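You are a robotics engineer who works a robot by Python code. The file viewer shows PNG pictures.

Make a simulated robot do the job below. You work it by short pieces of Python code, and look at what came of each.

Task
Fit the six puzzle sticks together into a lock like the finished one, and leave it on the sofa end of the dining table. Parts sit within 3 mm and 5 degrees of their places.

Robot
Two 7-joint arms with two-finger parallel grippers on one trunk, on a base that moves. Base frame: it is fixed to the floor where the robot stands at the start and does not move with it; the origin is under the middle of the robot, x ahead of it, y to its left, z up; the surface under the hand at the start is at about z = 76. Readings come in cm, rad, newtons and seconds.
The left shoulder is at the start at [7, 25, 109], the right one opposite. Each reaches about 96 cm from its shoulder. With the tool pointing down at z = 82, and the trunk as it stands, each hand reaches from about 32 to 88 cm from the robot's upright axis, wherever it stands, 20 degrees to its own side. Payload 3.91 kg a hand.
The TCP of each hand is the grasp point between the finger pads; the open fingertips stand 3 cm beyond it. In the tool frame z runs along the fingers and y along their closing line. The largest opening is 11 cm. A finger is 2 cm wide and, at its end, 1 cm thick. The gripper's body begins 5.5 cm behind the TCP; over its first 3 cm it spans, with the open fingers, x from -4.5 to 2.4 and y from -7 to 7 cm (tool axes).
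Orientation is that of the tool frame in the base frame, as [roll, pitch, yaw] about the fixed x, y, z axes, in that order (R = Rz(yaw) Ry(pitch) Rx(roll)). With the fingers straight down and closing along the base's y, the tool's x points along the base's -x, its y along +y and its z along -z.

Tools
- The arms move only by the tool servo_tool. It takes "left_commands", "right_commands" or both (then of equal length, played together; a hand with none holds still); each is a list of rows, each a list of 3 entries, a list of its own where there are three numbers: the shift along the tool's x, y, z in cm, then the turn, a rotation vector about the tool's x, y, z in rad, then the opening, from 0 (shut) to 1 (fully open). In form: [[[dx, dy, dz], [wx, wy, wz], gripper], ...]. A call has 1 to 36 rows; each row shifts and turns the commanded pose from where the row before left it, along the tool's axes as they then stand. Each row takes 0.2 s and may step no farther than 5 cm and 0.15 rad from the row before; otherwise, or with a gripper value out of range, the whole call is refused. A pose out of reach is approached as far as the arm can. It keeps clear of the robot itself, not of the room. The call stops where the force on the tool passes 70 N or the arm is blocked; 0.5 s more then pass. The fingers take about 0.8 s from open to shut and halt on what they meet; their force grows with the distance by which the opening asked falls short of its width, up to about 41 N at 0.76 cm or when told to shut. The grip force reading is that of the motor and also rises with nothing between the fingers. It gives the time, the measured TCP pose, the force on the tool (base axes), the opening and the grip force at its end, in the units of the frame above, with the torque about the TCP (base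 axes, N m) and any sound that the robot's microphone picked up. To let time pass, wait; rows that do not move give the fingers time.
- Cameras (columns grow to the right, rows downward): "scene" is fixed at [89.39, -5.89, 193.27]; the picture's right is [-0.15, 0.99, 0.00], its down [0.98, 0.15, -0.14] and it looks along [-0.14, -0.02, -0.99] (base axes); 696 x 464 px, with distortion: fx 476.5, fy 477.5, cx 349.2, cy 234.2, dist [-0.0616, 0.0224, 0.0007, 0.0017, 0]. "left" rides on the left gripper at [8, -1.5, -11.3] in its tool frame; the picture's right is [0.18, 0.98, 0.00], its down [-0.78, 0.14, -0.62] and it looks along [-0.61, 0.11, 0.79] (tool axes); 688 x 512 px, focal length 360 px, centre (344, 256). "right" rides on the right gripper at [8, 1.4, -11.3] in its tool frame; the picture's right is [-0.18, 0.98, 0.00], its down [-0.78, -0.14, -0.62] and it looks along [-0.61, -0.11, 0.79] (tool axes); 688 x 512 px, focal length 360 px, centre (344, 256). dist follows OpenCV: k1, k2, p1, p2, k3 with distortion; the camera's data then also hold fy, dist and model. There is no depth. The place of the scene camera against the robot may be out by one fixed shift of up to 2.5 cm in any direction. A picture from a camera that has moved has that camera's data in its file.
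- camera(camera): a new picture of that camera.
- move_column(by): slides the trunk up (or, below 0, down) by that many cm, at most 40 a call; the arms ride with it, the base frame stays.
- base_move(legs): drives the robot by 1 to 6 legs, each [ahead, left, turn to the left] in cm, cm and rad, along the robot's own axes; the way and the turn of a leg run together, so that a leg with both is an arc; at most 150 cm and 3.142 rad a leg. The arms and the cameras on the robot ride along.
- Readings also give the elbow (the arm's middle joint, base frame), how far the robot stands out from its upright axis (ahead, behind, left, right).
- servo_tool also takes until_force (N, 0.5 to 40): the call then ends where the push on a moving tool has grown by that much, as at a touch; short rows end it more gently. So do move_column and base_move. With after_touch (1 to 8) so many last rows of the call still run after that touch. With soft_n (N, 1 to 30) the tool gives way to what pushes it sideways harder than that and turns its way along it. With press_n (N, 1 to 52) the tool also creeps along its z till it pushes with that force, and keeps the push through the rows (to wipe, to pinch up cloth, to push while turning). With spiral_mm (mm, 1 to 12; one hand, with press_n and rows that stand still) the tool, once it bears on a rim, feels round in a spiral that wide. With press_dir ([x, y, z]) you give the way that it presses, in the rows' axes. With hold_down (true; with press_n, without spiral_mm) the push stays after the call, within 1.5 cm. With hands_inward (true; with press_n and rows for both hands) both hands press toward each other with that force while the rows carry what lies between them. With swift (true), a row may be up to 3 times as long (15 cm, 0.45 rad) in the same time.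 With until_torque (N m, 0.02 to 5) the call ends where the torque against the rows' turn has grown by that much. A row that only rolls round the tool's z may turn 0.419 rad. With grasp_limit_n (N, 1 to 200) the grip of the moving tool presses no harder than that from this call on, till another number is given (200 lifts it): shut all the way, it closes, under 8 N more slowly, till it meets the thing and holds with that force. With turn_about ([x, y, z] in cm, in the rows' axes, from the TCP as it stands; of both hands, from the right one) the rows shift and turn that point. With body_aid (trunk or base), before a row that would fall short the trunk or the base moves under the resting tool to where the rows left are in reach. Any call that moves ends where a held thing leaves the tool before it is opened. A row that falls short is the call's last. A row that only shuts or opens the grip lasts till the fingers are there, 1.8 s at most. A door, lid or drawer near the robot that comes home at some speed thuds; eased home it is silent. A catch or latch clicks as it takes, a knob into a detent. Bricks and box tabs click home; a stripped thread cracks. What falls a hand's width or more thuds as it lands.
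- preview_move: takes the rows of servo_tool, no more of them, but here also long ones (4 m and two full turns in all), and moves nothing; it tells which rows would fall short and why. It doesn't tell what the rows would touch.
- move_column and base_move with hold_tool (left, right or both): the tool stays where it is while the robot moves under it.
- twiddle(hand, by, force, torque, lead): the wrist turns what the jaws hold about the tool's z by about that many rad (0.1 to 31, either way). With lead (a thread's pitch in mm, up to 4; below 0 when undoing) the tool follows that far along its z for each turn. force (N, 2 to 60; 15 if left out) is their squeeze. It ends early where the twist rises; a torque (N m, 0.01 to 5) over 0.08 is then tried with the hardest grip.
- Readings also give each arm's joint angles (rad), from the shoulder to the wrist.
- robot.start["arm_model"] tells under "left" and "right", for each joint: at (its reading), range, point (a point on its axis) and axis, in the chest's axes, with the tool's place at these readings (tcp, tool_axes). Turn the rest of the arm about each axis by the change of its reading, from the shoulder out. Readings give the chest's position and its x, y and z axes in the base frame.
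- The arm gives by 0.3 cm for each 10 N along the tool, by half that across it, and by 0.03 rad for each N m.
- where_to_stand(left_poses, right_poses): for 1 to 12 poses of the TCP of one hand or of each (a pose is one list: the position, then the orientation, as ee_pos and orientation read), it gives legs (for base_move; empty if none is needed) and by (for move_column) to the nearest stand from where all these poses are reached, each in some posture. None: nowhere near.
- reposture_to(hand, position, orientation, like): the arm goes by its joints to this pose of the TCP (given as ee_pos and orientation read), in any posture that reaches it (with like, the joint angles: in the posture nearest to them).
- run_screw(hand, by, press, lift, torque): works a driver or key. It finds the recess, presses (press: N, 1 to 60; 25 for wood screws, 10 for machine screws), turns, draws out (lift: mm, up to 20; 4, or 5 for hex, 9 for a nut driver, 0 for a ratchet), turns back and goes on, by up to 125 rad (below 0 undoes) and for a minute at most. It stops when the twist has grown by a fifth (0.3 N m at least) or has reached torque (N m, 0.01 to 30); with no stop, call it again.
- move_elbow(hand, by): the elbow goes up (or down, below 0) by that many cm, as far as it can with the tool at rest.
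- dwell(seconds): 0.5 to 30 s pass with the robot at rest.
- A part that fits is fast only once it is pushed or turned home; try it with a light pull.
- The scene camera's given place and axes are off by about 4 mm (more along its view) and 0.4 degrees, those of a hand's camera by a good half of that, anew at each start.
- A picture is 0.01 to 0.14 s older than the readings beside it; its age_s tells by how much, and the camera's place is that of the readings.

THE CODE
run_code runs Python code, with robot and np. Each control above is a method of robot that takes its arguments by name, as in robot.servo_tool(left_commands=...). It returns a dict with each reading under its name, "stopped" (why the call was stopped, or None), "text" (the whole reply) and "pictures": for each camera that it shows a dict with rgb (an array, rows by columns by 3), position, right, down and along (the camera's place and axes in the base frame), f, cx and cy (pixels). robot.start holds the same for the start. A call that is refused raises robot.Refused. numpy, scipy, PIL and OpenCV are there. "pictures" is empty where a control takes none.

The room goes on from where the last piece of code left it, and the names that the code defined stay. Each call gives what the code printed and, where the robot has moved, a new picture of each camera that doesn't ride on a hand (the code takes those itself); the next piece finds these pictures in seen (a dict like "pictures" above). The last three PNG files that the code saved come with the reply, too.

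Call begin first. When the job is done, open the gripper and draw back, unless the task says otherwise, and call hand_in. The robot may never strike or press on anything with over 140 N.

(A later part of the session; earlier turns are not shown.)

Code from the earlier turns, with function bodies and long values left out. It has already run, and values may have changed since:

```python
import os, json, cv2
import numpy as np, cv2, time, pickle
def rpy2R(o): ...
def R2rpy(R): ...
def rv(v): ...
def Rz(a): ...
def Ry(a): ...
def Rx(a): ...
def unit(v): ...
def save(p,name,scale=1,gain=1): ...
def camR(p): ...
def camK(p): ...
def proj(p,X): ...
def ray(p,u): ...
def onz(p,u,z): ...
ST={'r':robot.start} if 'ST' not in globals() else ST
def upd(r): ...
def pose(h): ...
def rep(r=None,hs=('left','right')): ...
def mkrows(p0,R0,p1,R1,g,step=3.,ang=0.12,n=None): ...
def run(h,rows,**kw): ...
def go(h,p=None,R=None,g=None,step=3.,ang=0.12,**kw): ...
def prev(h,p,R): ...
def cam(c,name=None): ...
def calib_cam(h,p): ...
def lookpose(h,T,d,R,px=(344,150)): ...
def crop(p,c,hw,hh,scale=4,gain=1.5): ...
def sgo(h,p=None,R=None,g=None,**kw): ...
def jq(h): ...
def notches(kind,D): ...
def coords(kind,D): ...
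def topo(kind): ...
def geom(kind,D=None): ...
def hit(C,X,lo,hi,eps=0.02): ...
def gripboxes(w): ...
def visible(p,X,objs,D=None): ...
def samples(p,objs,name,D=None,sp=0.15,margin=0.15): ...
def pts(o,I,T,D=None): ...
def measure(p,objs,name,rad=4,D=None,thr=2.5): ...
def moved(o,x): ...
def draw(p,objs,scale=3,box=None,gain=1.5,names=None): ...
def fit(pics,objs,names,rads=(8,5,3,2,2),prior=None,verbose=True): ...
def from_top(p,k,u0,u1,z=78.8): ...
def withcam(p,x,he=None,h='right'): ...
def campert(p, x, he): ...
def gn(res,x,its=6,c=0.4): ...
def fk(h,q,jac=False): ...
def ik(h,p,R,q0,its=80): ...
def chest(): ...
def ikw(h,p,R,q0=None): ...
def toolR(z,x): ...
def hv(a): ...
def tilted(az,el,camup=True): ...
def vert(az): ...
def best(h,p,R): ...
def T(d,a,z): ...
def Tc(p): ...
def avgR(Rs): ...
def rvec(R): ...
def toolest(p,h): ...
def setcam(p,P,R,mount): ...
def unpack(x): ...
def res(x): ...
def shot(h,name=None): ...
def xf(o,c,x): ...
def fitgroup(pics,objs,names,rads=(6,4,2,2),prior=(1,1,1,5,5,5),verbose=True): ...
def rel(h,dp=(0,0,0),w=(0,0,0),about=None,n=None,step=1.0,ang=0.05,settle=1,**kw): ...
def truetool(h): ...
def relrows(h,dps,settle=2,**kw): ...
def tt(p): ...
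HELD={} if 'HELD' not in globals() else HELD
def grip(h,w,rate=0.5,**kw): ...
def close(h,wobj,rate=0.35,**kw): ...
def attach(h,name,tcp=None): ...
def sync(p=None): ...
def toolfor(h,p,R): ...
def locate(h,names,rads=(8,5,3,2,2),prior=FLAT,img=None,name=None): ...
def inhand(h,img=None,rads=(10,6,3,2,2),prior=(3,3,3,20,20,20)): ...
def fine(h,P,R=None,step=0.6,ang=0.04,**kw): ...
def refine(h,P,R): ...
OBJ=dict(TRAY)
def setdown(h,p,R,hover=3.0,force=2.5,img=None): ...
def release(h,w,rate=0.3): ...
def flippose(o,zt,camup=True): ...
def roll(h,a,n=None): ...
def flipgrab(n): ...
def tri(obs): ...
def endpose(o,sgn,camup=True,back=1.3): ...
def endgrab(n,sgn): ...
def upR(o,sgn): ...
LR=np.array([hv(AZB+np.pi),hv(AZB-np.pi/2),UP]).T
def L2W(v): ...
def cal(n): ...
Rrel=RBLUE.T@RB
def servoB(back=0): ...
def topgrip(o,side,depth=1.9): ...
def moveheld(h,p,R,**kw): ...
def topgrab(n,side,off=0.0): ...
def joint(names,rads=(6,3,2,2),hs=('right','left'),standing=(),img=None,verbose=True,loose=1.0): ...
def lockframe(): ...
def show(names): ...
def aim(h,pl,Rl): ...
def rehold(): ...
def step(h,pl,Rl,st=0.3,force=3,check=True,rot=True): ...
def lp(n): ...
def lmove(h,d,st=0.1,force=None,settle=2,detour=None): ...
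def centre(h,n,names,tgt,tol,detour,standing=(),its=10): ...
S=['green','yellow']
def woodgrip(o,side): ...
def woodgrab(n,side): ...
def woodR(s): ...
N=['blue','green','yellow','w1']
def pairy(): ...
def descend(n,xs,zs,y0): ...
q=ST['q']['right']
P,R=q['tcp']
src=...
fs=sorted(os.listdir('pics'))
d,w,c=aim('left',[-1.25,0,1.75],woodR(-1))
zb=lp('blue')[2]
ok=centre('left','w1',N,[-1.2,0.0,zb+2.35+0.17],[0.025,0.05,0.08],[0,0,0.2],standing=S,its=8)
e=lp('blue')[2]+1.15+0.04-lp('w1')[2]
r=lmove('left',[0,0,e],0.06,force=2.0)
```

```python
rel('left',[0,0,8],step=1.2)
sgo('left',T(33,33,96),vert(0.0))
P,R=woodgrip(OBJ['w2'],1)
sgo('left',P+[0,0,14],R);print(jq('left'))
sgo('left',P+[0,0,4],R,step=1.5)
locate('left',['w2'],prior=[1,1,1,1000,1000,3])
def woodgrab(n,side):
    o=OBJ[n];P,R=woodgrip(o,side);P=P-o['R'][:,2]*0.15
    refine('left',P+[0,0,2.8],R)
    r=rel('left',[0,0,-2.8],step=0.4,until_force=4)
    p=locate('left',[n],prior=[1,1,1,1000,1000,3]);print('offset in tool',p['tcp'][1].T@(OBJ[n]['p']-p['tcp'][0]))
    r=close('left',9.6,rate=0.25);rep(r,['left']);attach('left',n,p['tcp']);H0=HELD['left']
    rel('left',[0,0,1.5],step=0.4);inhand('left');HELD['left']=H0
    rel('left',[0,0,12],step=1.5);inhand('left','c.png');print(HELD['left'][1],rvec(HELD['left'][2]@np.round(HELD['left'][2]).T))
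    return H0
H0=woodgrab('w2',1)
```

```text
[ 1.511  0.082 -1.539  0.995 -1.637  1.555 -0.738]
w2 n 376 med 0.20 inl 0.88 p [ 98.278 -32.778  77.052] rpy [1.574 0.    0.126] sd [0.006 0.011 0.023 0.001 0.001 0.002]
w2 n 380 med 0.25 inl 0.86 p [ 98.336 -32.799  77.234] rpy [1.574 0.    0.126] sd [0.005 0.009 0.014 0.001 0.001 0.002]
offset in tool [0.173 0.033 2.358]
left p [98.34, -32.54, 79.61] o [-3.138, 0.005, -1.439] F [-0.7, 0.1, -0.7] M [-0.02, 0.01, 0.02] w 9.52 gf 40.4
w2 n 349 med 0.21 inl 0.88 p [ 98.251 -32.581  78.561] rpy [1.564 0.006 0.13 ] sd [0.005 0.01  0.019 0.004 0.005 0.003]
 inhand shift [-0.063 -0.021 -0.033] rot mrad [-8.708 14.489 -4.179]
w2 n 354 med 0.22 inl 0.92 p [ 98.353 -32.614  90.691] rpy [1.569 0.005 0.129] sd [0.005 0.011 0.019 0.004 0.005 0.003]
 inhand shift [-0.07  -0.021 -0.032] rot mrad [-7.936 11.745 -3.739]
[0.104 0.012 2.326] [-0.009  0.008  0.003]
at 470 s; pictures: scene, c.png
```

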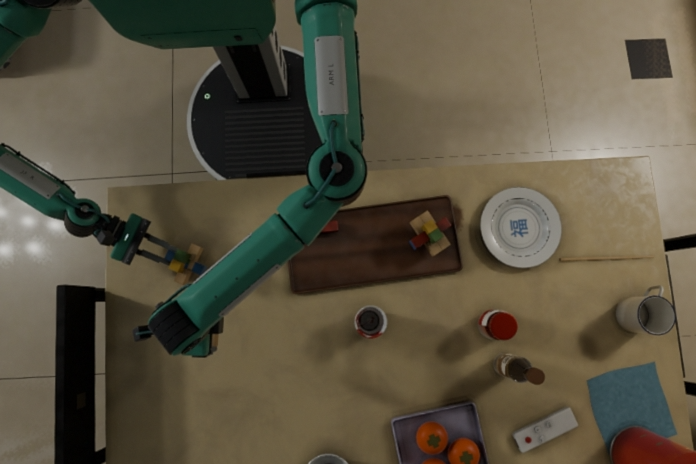

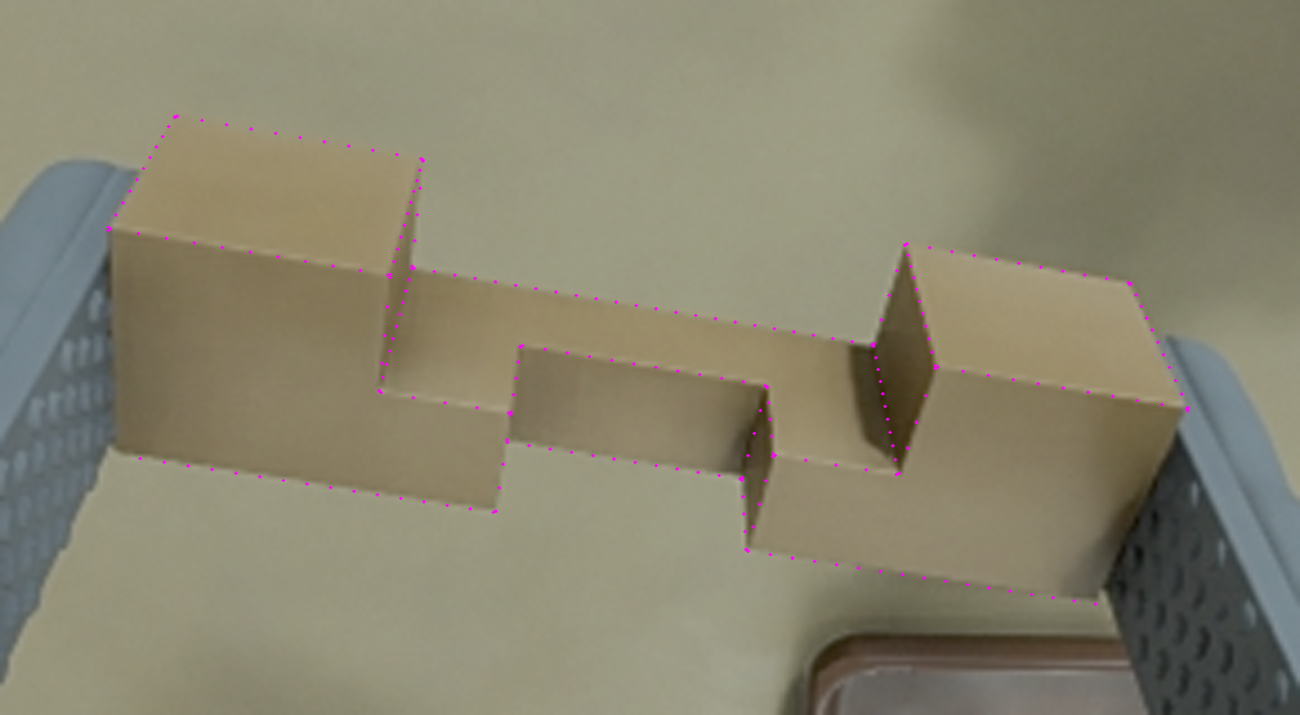

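```python
sgo('left',T(32,32,93),vert(0.0))
P,R=toolfor('left',L2W([-8,3,9.5]),LR@woodR(1));sgo('left',P,R,step=1.5)
P,R=toolfor('left',L2W([1.5,0,9.0]),LR@woodR(1));sgo('left',P,R,step=1.2)
N=['blue','green','yellow','w1','w2']
joint(N,standing=S);show(N)
step('left',[1.5,pairy(),6.7],woodR(1));joint(N,standing=S,img=True);show(N)
```

```text
r/blue 186 0.81; r/green 188 0.91; r/yellow 139 0.92; r/w1 147 0.98; l/blue 180 0.83; l/green 126 0.79; l/yellow 120 0.88; l/w1 286 0.94; l/w2 351 0.81; 
  blue [ 0.     0.    -0.889] mrad [-1.4 -2.6 -0. ]
  green [-0.021 -1.18  -0.009] mrad [  3.3  -2.1 -13.2]
  yellow [-0.041  1.219  0.019] mrad [ 0.3  2.5 -6.1]
  w1 [-1.21   0.015  0.271] mrad [ 5.3 -2.4 -3.2]
  w2 [1.448 0.041 9.139] mrad [-2.9 -4.6  3.2]
F [0.3, 0.1, -1.2] [0.3, -0.1, -1.1]
r/blue 183 0.84; r/green 138 0.91; r/yellow 101 0.91; r/w1 152 0.98; r/w2 89 0.93; l/blue 157 0.86; l/green 127 0.78; l/yellow 127 0.94; l/w1 287 0.89; l/w2 359 0.84; 
  blue [ 0.     0.    -0.895] mrad [-0.2 -2.2 -0. ]
  green [-0.005 -1.188  0.005] mrad [  2.1   0.4 -21.3]
  yellow [-0.022  1.21   0.018] mrad [ 0.5  0.8 -7.3]
  w1 [-1.204  0.015  0.265] mrad [ 5.5 -3.6 -2.5]
  w2 [1.363 0.055 6.716] mrad [ 2.  -1.8 -2.4]
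at 480 s; pictures: scene, a.png, b.png
```

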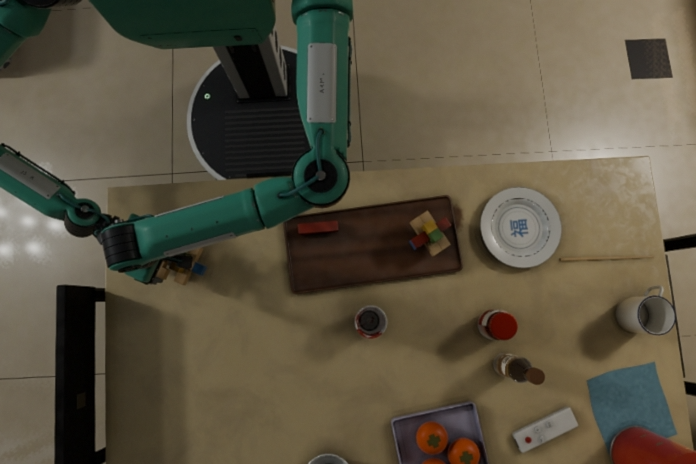

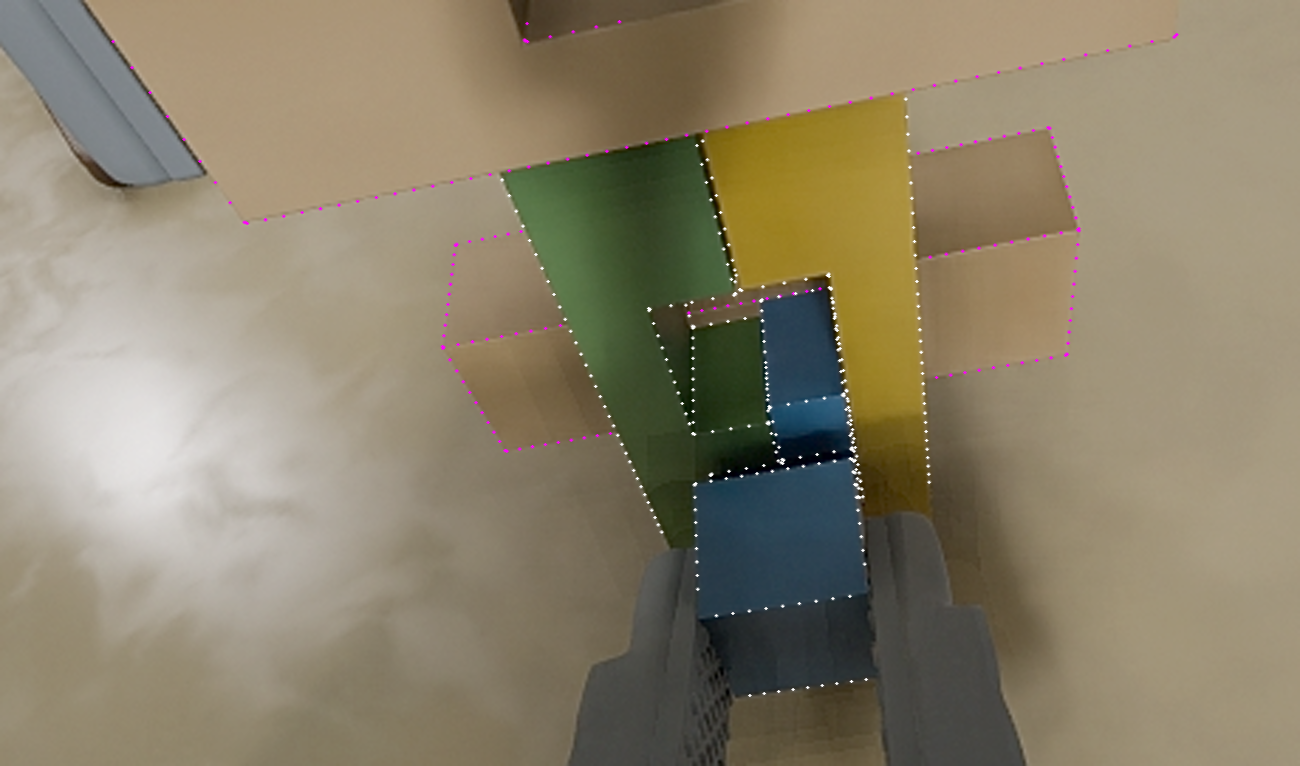

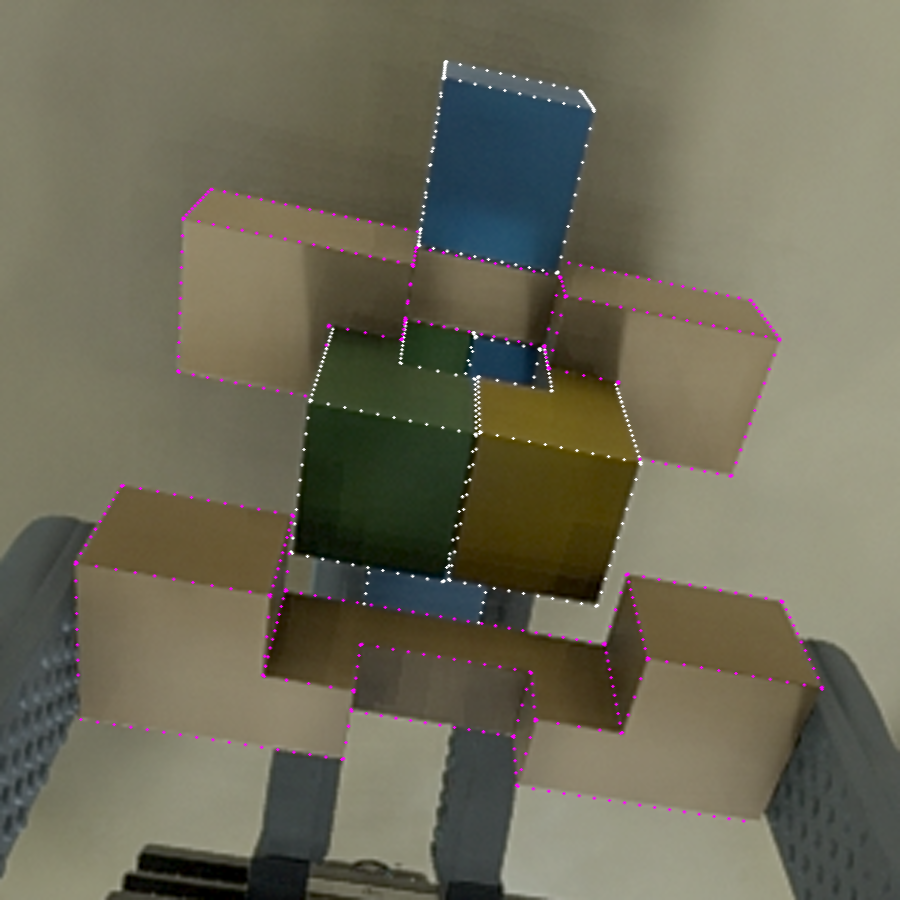

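```python
attach('left','w2',ST['q']['left']['tcp'])
ok=centre('left','w2',N,[1.5,pairy(),6.15],[0.1,0.022,0.09],[0,0,0.2],standing=S,its=10);print(ok)
if ok:
    r=lmove('left',[0,0,-0.6],0.1,force=2.5);print(r['left_ft_force']);joint(N,standing=S,img=True);show(N)
```

```text
0 [ 1.541 -0.026  6.209]
1 [ 1.519 -0.02   6.191]
2 [ 1.497 -0.012  6.15 ]
3 [1.461 0.003 6.12 ]
True
[0.7, -0.3, -0.7]
r/blue 182 0.87; r/green 136 0.85; r/yellow 91 0.80; r/w1 119 0.99; r/w2 178 0.83; l/blue 148 0.81; l/green 118 0.72; l/yellow 122 0.93; l/w1 285 0.87; l/w2 312 0.86; 
  blue [ 0.     0.    -0.881] mrad [-0.9 -2.6 -0. ]
  green [ 0.    -1.189  0.008] mrad [  1.7   1.5 -16.7]
  yellow [-0.005  1.211  0.013] mrad [ 0.9 -0.  -5.8]
  w1 [-1.204  0.017  0.287] mrad [ 8.  -0.8 -4.3]
  w2 [ 1.386 -0.001  5.508] mrad [-0.5 -0.3 -4.3]
at 486 s; pictures: scene, a.png, b.png
```

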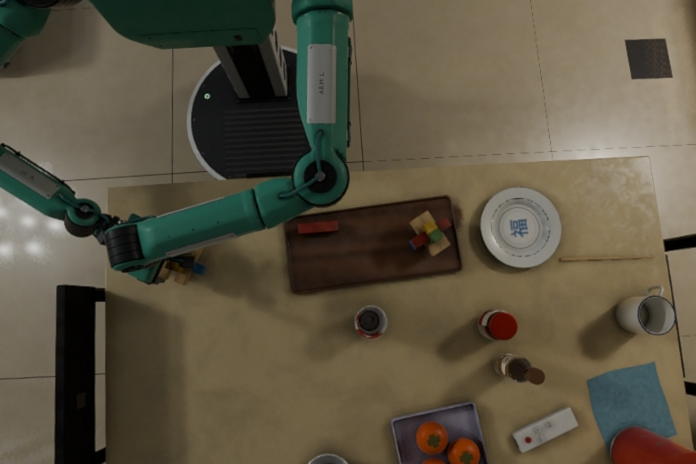

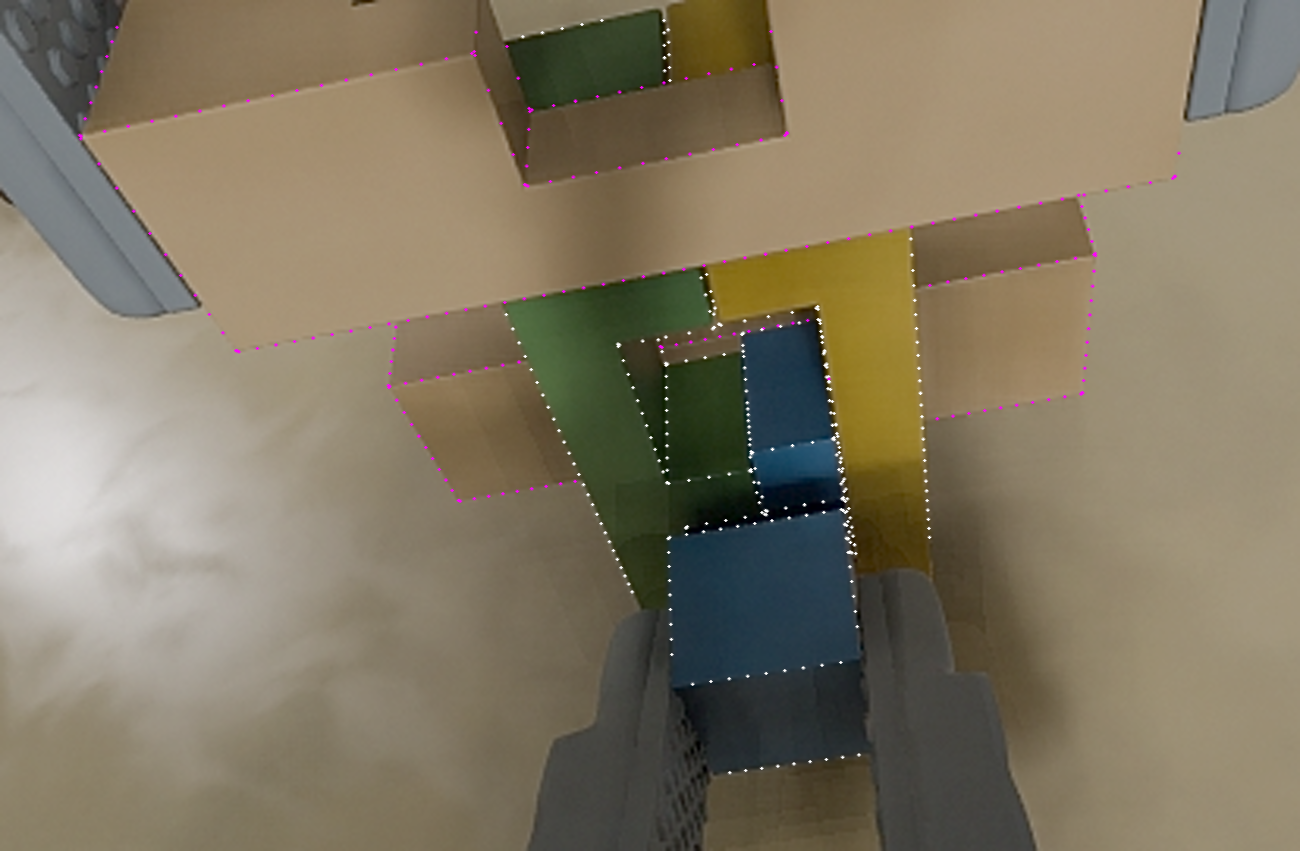

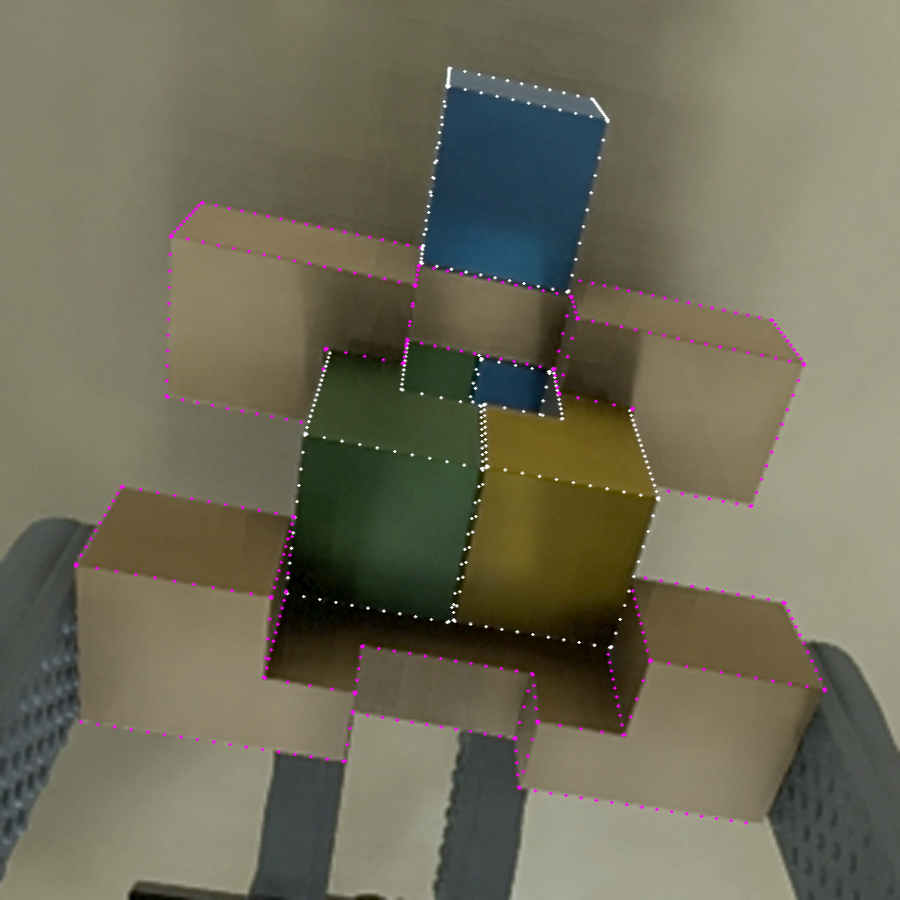

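```python
descend('w2',[1.45,1.45,1.42,1.33],[4.5,3.5,2.4,1.8],0.012)
joint(N,standing=S);show(N)
zb=lp('blue')[2]
ok=centre('left','w2',N,[1.205,0.01,zb+2.35+0.17],[0.025,0.05,0.08],[0.04,0,0.2],standing=S,its=8)
print(ok)
if ok:
    r=lmove('left',[0,0,-0.5],0.1,force=2.5);print(r['left_ft_force'],r['right_ft_force'])
joint(N,standing=S,img=True);show(N)
```

```text
[ 1.538 -0.011  4.54 ] [ 0.013 -1.176 -0.001] [-0.002  1.2   -0.008] [0.1, 0.6, -0.7]
[ 1.455 -0.001  3.57 ] [ 0.021 -1.181  0.004] [0.001 1.215 0.009] [-0.1, 0.1, -1.7]
[ 1.423 -0.068  2.288] [ 0.008 -1.18  -0.002] [-0.013  1.166  0.01 ] [-0.3, -0.9, -0.2]
[ 1.339 -0.069  1.914] [-0.001 -1.188  0.003] [-0.028  1.17   0.021] [0.6, -0.3, -0.6]
r/blue 105 0.90; r/green 115 0.94; r/yellow 93 0.95; r/w1 34 1.00; r/w2 241 0.91; l/blue 162 0.77; l/green 121 0.63; l/yellow 122 0.84; l/w1 259 0.97; l/w2 102 0.76; 
  blue [ 0.     0.    -0.909] mrad [-0.4 -3.  -0. ]
  green [ 0.017 -1.185 -0.005] mrad [ 0.2 -1.7  9.6]
  yellow [-0.02   1.174  0.016] mrad [ -0.4   3.3 -10.8]
  w1 [-1.199  0.02   0.228] mrad [ 6.  -5.6 -3.2]
  w2 [ 1.357 -0.067  1.916] mrad [-3.4 -5.6 -1.5]
0 [1.34  0.012 1.431]
1 [1.229 0.072 1.666]
2 [1.189 0.059 1.618]
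True
[0.6, -0.5, 0.3] [0.5, 0.6, -0.2]
r/blue 109 0.91; r/green 127 0.93; r/yellow 88 0.98; r/w1 48 0.90; r/w2 255 0.95; l/blue 153 0.78; l/green 128 0.66; l/yellow 119 0.86; l/w1 260 0.96; l/w2 76 0.88; 
  blue [ 0.   0.  -0.9] mrad [-1.3 -2.7 -0. ]
  green [ 0.011 -1.164  0.008] mrad [-0.7 -3.6  4.8]
  yellow [-0.013  1.191  0.027] mrad [-0.4  3.2 -4.7]
  w1 [-1.191  0.019  0.246] mrad [ 6.9 -1.1 -4.8]
  w2 [ 1.17  -0.015  1.129] mrad [-1.2 -4.1 -5.2]
at 498 s; pictures: scene, a.png, b.png
```

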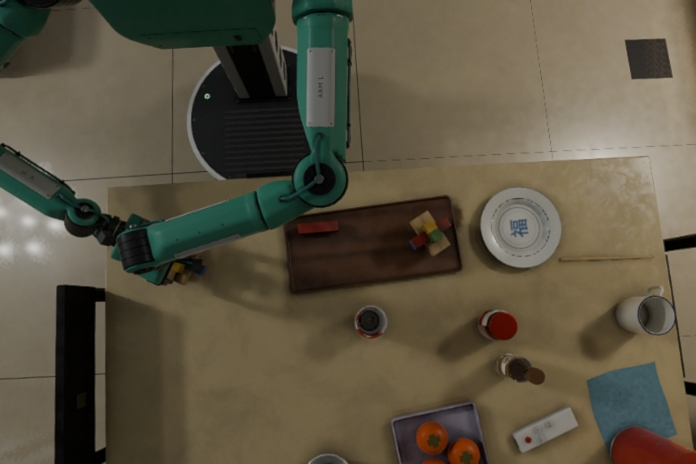

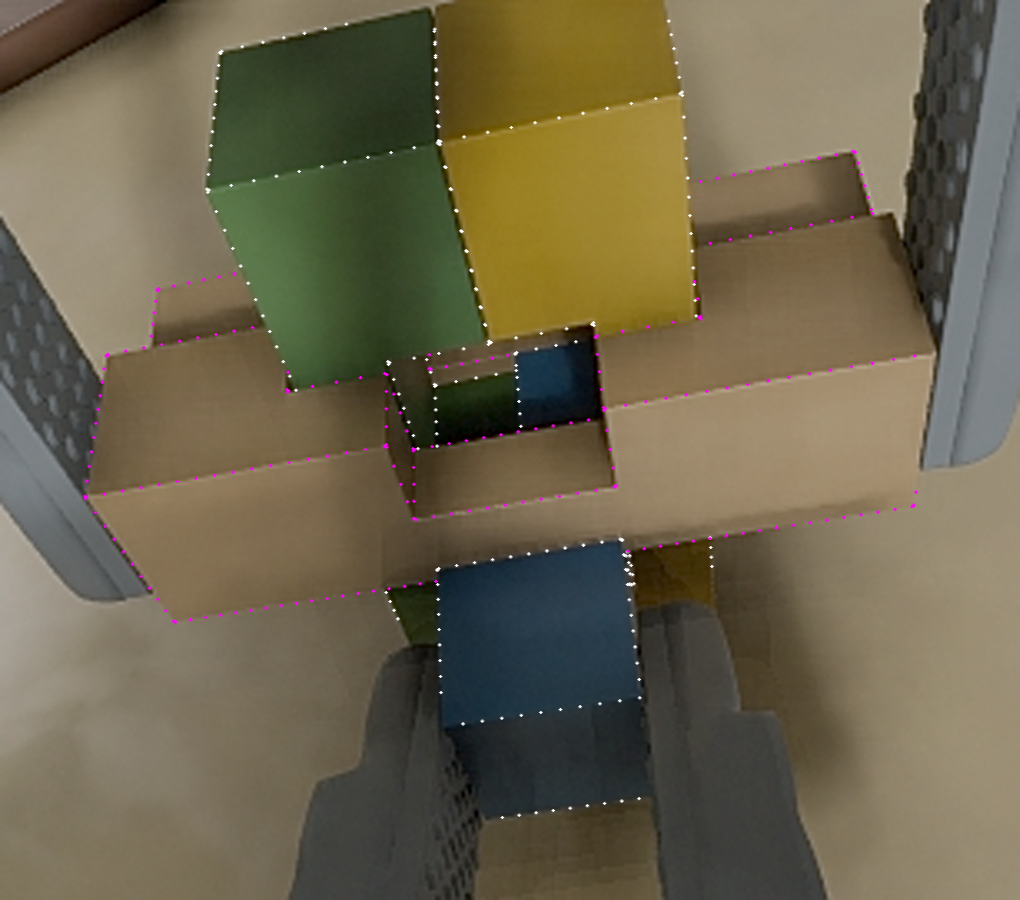

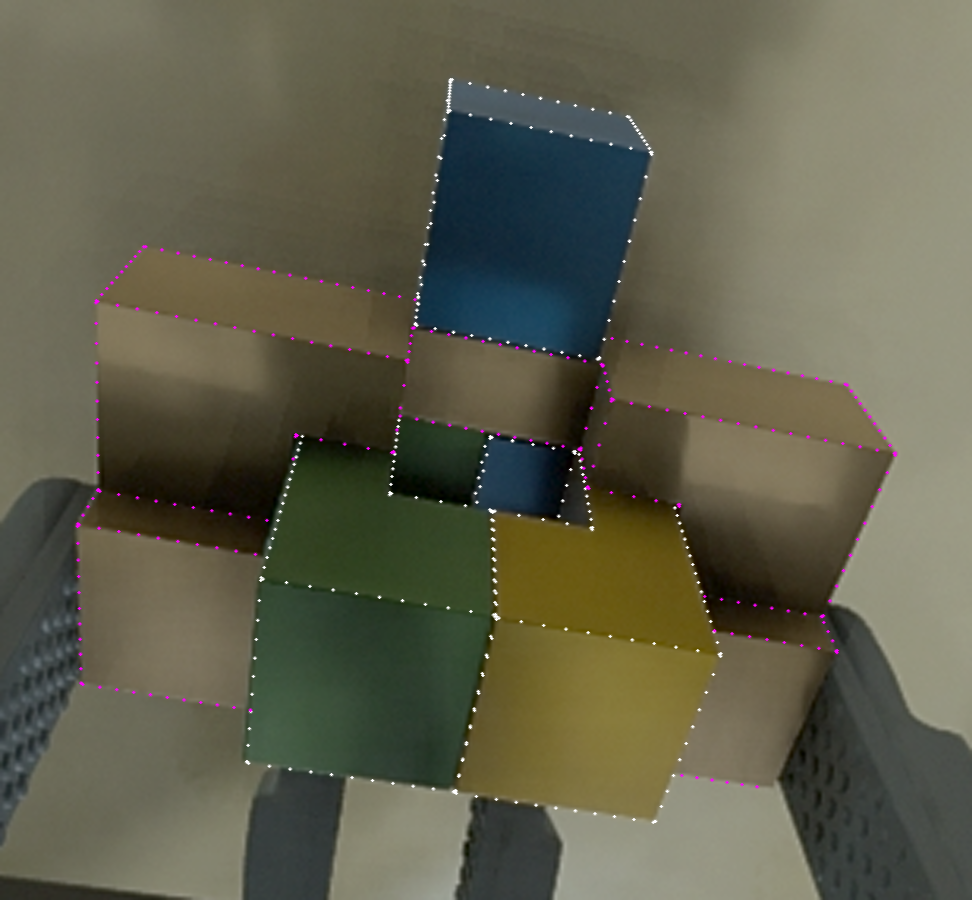

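```python
r=lmove('left',[0.03,0.015,-0.55],0.11,force=2.5);joint(N,standing=S,verbose=False);print(lp('w2'),lp('blue'),r['left_ft_force'],r['right_ft_force'])
e=lp('blue')[2]+1.15+0.04-lp('w2')[2];print(e)
r=lmove('left',[0,0,e],0.06,force=2.0);joint(N,standing=S);show(N);print(r['left_ft_force'],r['right_ft_force'])
assert lp('w2')[2]-lp('blue')[2]<1.3
release('left',11.0,0.25)
rel('left',[0,0,3.0],step=0.4)
lmove('left',[-3,0,2],0.5)
joint(N,standing=S,img=True);show(N)
```

```text
[ 1.206 -0.     0.656] [ 0.     0.    -0.907] [-0.1, 0.2, -0.5] [-0.4, 0.6, 0.1]
-0.3733040714154306
r/blue 118 0.90; r/green 108 0.81; r/yellow 84 0.93; r/w1 99 0.99; r/w2 218 0.84; l/blue 153 0.95; l/green 123 0.62; l/yellow 123 0.77; l/w1 270 0.93; l/w2 48 0.98; 
  blue [ 0.     0.    -0.928] mrad [-0.3 -3.2 -0. ]
  green [ 0.017 -1.167 -0.003] mrad [-1.  -0.8 -4.7]
  yellow [0.002 1.206 0.013] mrad [  0.9   2.5 -13. ]
  w1 [-1.192  0.027  0.225] mrad [ 4.5 -3.4 -4.2]
  w2 [1.238 0.027 0.269] mrad [-1.5 -0.6 -4.5]
[1.5, -0.3, 0.9] [-0.7, 0.0, -0.6]
r/blue 117 0.89; r/green 140 0.91; r/yellow 97 0.99; r/w1 99 1.00; r/w2 267 0.84; l/blue 170 0.95; l/green 142 0.85; l/yellow 129 0.90; l/w1 290 0.97; l/w2 80 0.93; 
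  blue [ 0.     0.    -0.904] mrad [-0.4 -3.  -0. ]
  green [ 0.006 -1.175  0.011] mrad [-0.8 -0.8 -0.8]
  yellow [-0.034  1.181  0.016] mrad [-0.8  1.9  0.2]
  w1 [-1.21   0.015  0.234] mrad [ 7.  -3.2 -5.5]
  w2 [1.206 0.013 0.234] mrad [  4.1 -13.2   0.8]
at 508 s; pictures: scene, a.png, b.png
```

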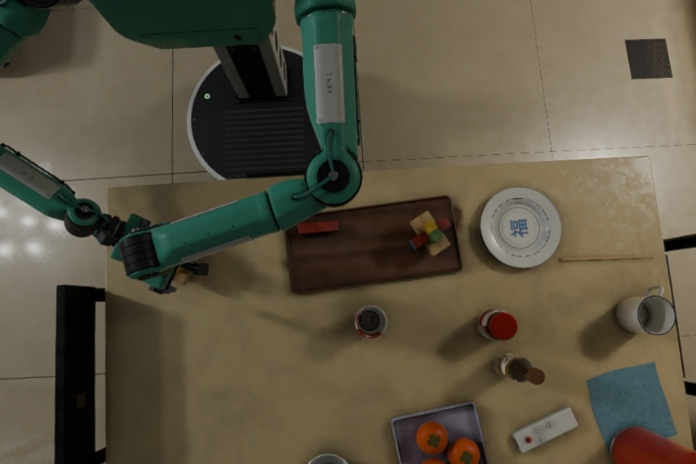

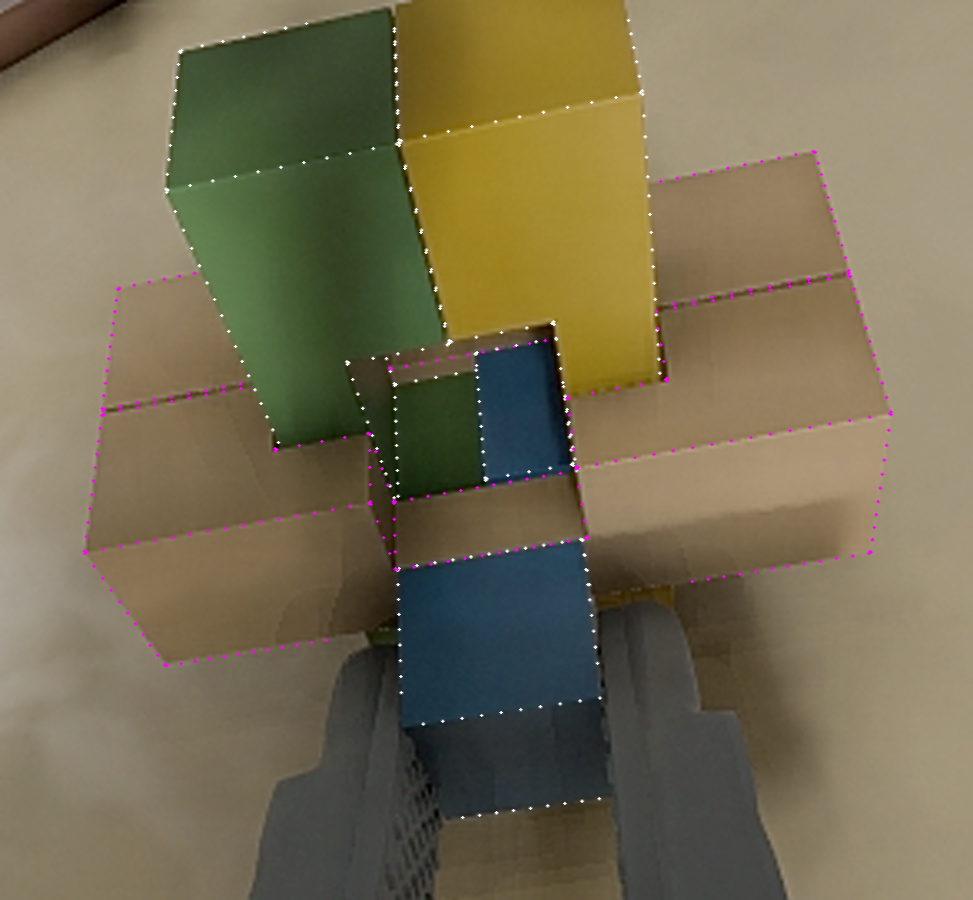

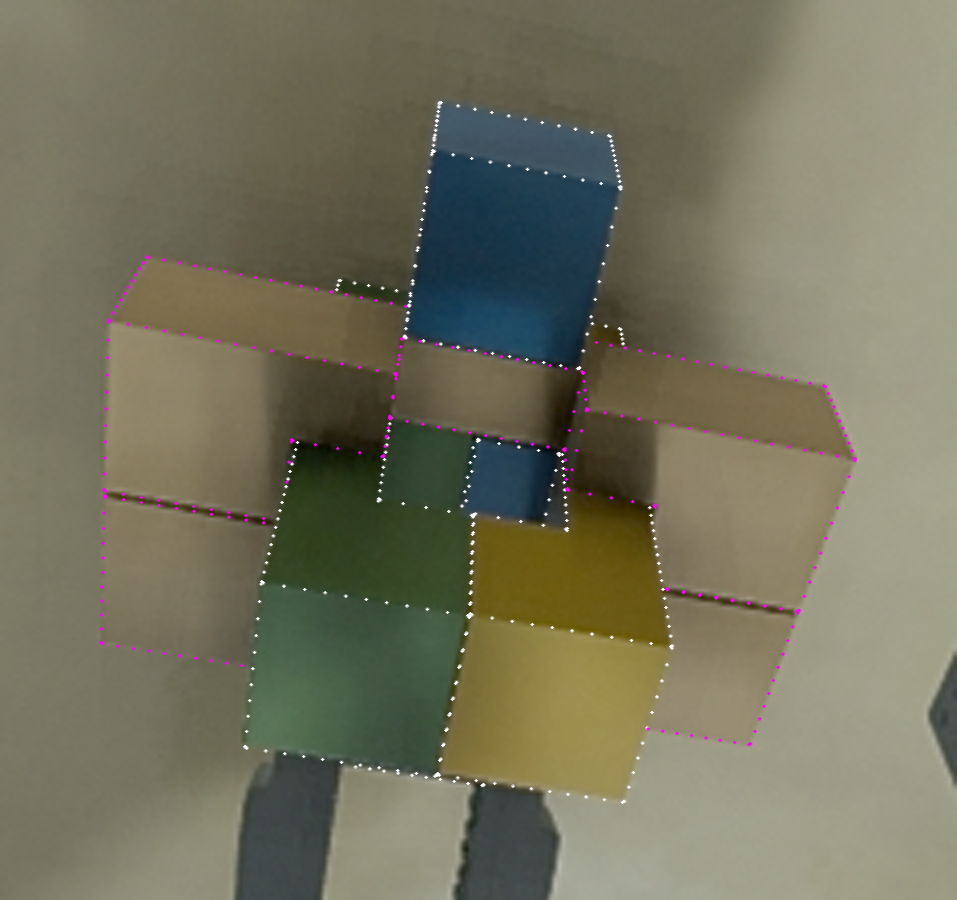

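```python
def bstep(dz,force=2):
    r=lmove('right',[0,0,dz],0.06,force=force)
    for n in('w1','w2'): OBJ[n]=moved(OBJ[n],np.r_[0,0,dz*0.8,0,0,0])
    joint(N,standing=S);show(N);print(r['right_ft_force'],lp('blue')[2]-(lp('green')[2]+lp('yellow')[2])/2);return r
bstep(-0.18)
r=bstep(-1.245-lp('blue')[2]+lp('green')[2])
joint(N,standing=S,img=True,verbose=False)
```

```text
r/blue 118 0.91; r/green 156 0.83; r/yellow 95 0.97; r/w1 103 0.90; r/w2 268 0.83; l/blue 157 0.90; l/green 155 0.79; l/yellow 130 0.94; l/w1 290 0.98; l/w2 80 0.79; 
  blue [ 0.     0.    -1.118] mrad [-1.9 -3.2 -0. ]
  green [-0.008 -1.172  0.   ] mrad [-0.4  0.9  4. ]
  yellow [-0.034  1.179  0.008] mrad [-1.2  2.8  0.8]
  w1 [-1.205  0.017  0.023] mrad [ 5.9 -3.7 -5.8]
  w2 [1.206 0.014 0.021] mrad [  4.2 -13.4  -0.4]
[0.3, -0.4, -0.3] -1.1221658159379757
r/blue 124 0.91; r/green 154 0.90; r/yellow 89 0.99; r/w1 105 0.97; r/w2 262 0.90; l/blue 159 0.87; l/green 156 0.69; l/yellow 132 0.83; l/w1 291 0.96; l/w2 75 1.00; 
  blue [ 0.    0.   -1.23] mrad [-1.5 -3.7 -0. ]
  green [ 0.064 -1.162  0.003] mrad [-0.4 -2.1  6.8]
  yellow [0.056 1.207 0.007] mrad [-0.3  1.4 -9.4]
  w1 [-1.198  0.017 -0.083] mrad [ 5.5 -4.1 -4.9]
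  w2 [ 1.201  0.015 -0.107] mrad [  6.  -20.7  -6.1]
[-0.2, -0.3, 0.7] -1.2349458767989887
at 510 s; pictures: scene, a.png, b.png
```

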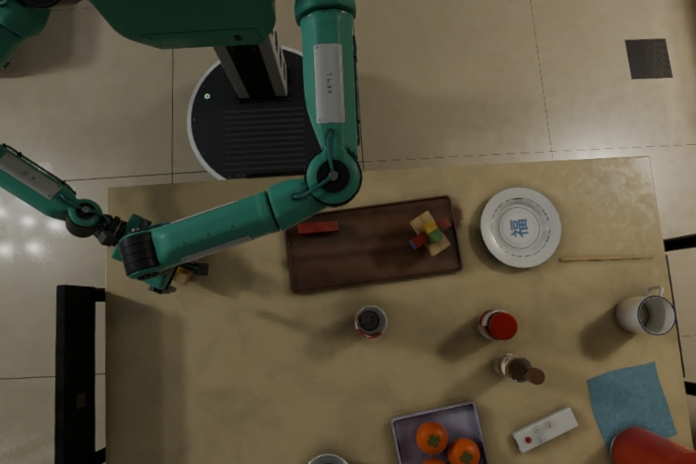

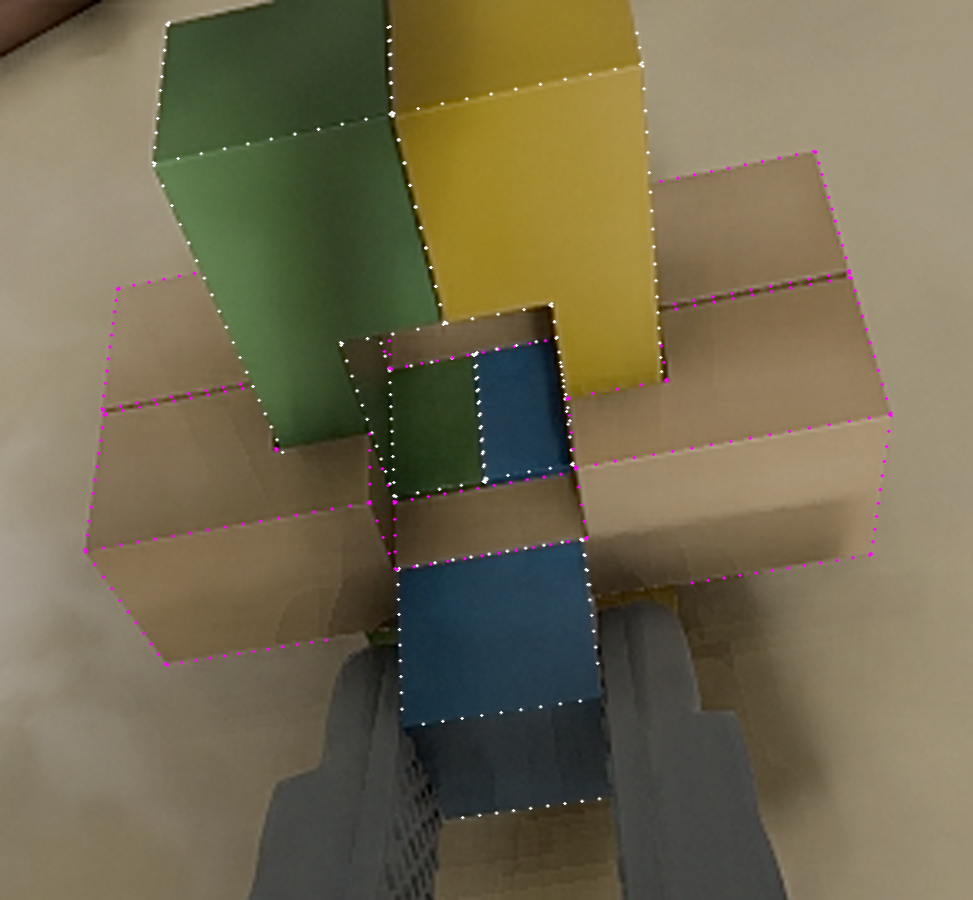

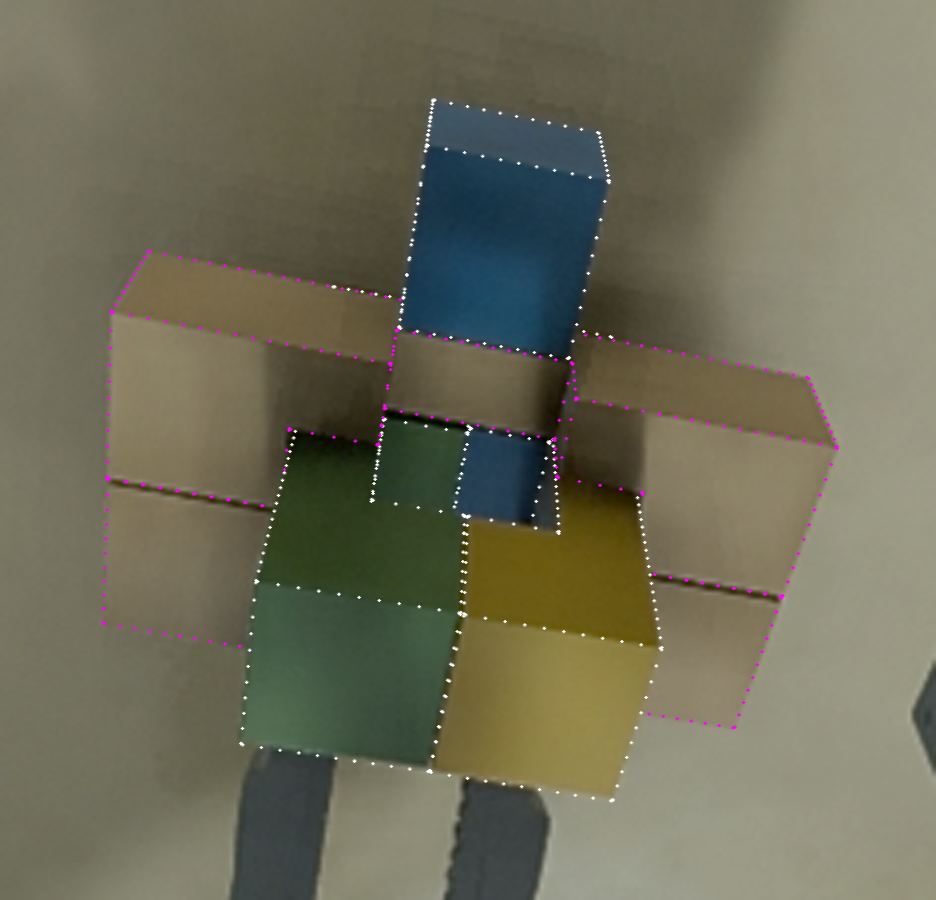

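```python
rel('left',[0,0,8],step=1.2)
sgo('left',T(18,42,99),vert(0.0),g=3.7/11)
P,R=endpose(OBJ['red'],1,back=1.1);print(Tc(P),ikw('left',P,R))
sgo('left',T(14,58,97),vert(-1.3))
sgo('left',P-R[:,2]*6+[0,0,9],R)
sgo('left',P-R[:,2]*4,R,step=1.5)
p=locate('left',['red']);save(draw(p,OBJ,2,box=[0,0,688,320]),'a.png');rep();print(jq('left'))
```

```text
[13.958 59.301 79.711] (array([ 0.784,  1.133, -1.18 ,  1.816, -1.209,  0.907, -1.216]), np.float64(9.727680232048667e-16), np.float64(0.6972056034521714), array([ 35.845,  17.938, 102.844]))
red n 323 med 0.25 inl 0.89 p [ 72.996 -14.925  77.7  ] rpy [ 0.    -0.     1.813] sd [0.005 0.015 0.022 0.001 0.001 0.002]
left p [71.03, -6.81, 82.56] o [3.14, -0.783, -1.331] F [0.6, 0.8, 0.6] M [-0.03, 0.01, 0.02] w 3.75 gf 0.0
right p [84.89, -50.04, 80.08] o [3.13, -1.128, 1.323] F [-0.4, 0.3, 0.5] M [-0.06, -0.01, 0.0] w 2.24 gf 39.9
[ 0.941  1.216 -1.325  1.833 -1.093  0.908 -1.279]
at 522 s; pictures: scene, a.png
```

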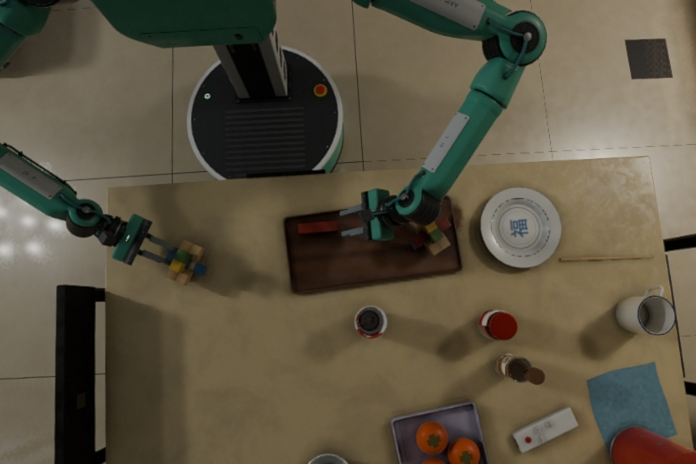

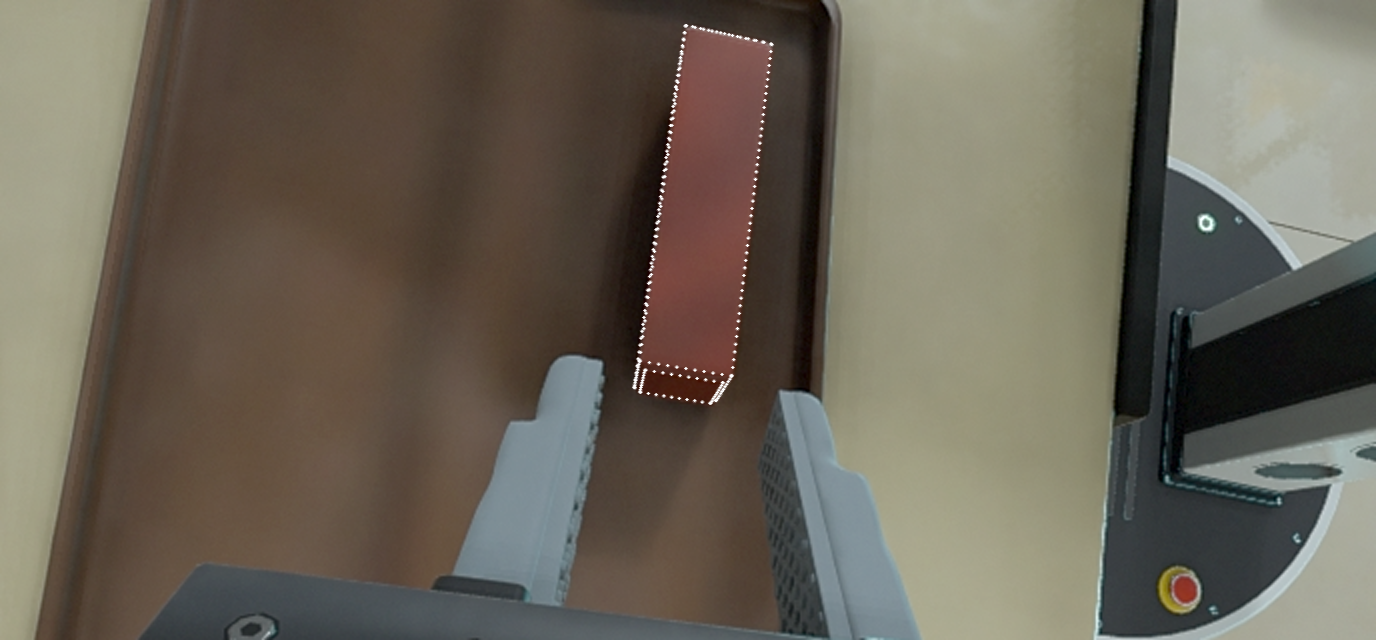

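```python
P,R=endpose(OBJ['red'],1,back=1.1)
refine('left',P-R[:,2]*3,R)
r=rel('left',R[:,2]*3,step=0.4,until_force=4);rep(r,['left'])
assert not r['stopped']
refine('left',P,R)
p=locate('left',['red']);attach('left','red',p['tcp']);H0=HELD['left'];print(H0[1],p['tcp'][1].T@OBJ['red']['R'])
r=close('left',2.35,rate=0.25);rep(r,['left'])
inhand('left');print(HELD['left'][1]);H1=HELD['left']
rel('left',[0,0,2],step=0.4);inhand('left')
rel('left',[0,0,5],step=1.2);inhand('left','a.png');print(HELD['left'][1],rvec(HELD['left'][2]@H0[2].T))
```

```text
left p [71.78, -9.51, 79.81] o [3.14, -0.783, -1.331] F [-0.7, 0.1, -0.8] M [-0.02, -0.02, 0.0] w 3.75 gf 0.1
red n 320 med 0.23 inl 0.89 p [ 73.074 -14.862  77.685] rpy [ 0.001 -0.     1.812] sd [0.004 0.012 0.018 0.001 0.001 0.001]
[ 2.495 -0.083  5.303] [[-0.708 -0.005  0.706]
 [-0.006  1.     0.002]
 [-0.706 -0.003 -0.708]]
left p [71.66, -9.53, 79.7] o [-3.14, -0.793, -1.327] F [0.1, -1.0, -0.2] M [0.0, -0.01, -0.05] w 2.23 gf 39.7
red n 239 med 0.16 inl 0.81 p [ 73.005 -14.866  77.88 ] rpy [ 0.011 -0.015  1.815] sd [0.006 0.025 0.049 0.006 0.005 0.002]
 inhand shift [ 0.043  0.068 -0.057] rot mrad [ -7.19  -24.747 -13.233]
[ 2.538 -0.015  5.246]
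red n 249 med 0.17 inl 0.86 p [ 73.039 -14.797  79.78 ] rpy [ 0.01  -0.018  1.815] sd [0.005 0.018 0.039 0.005 0.004 0.002]
 inhand shift [ 0.008 -0.002 -0.032] rot mrad [ 0.426 -1.691  1.217]
red n 254 med 0.18 inl 0.84 p [ 72.874 -14.816  84.809] rpy [ 0.012 -0.019  1.813] sd [0.006 0.017 0.039 0.006 0.005 0.002]
 inhand shift [-0.031  0.017  0.043] rot mrad [-0.983 -0.934  0.092]
[2.515 0.    5.257] [-0.008 -0.027 -0.012]
at 532 s; pictures: scene, a.png
```

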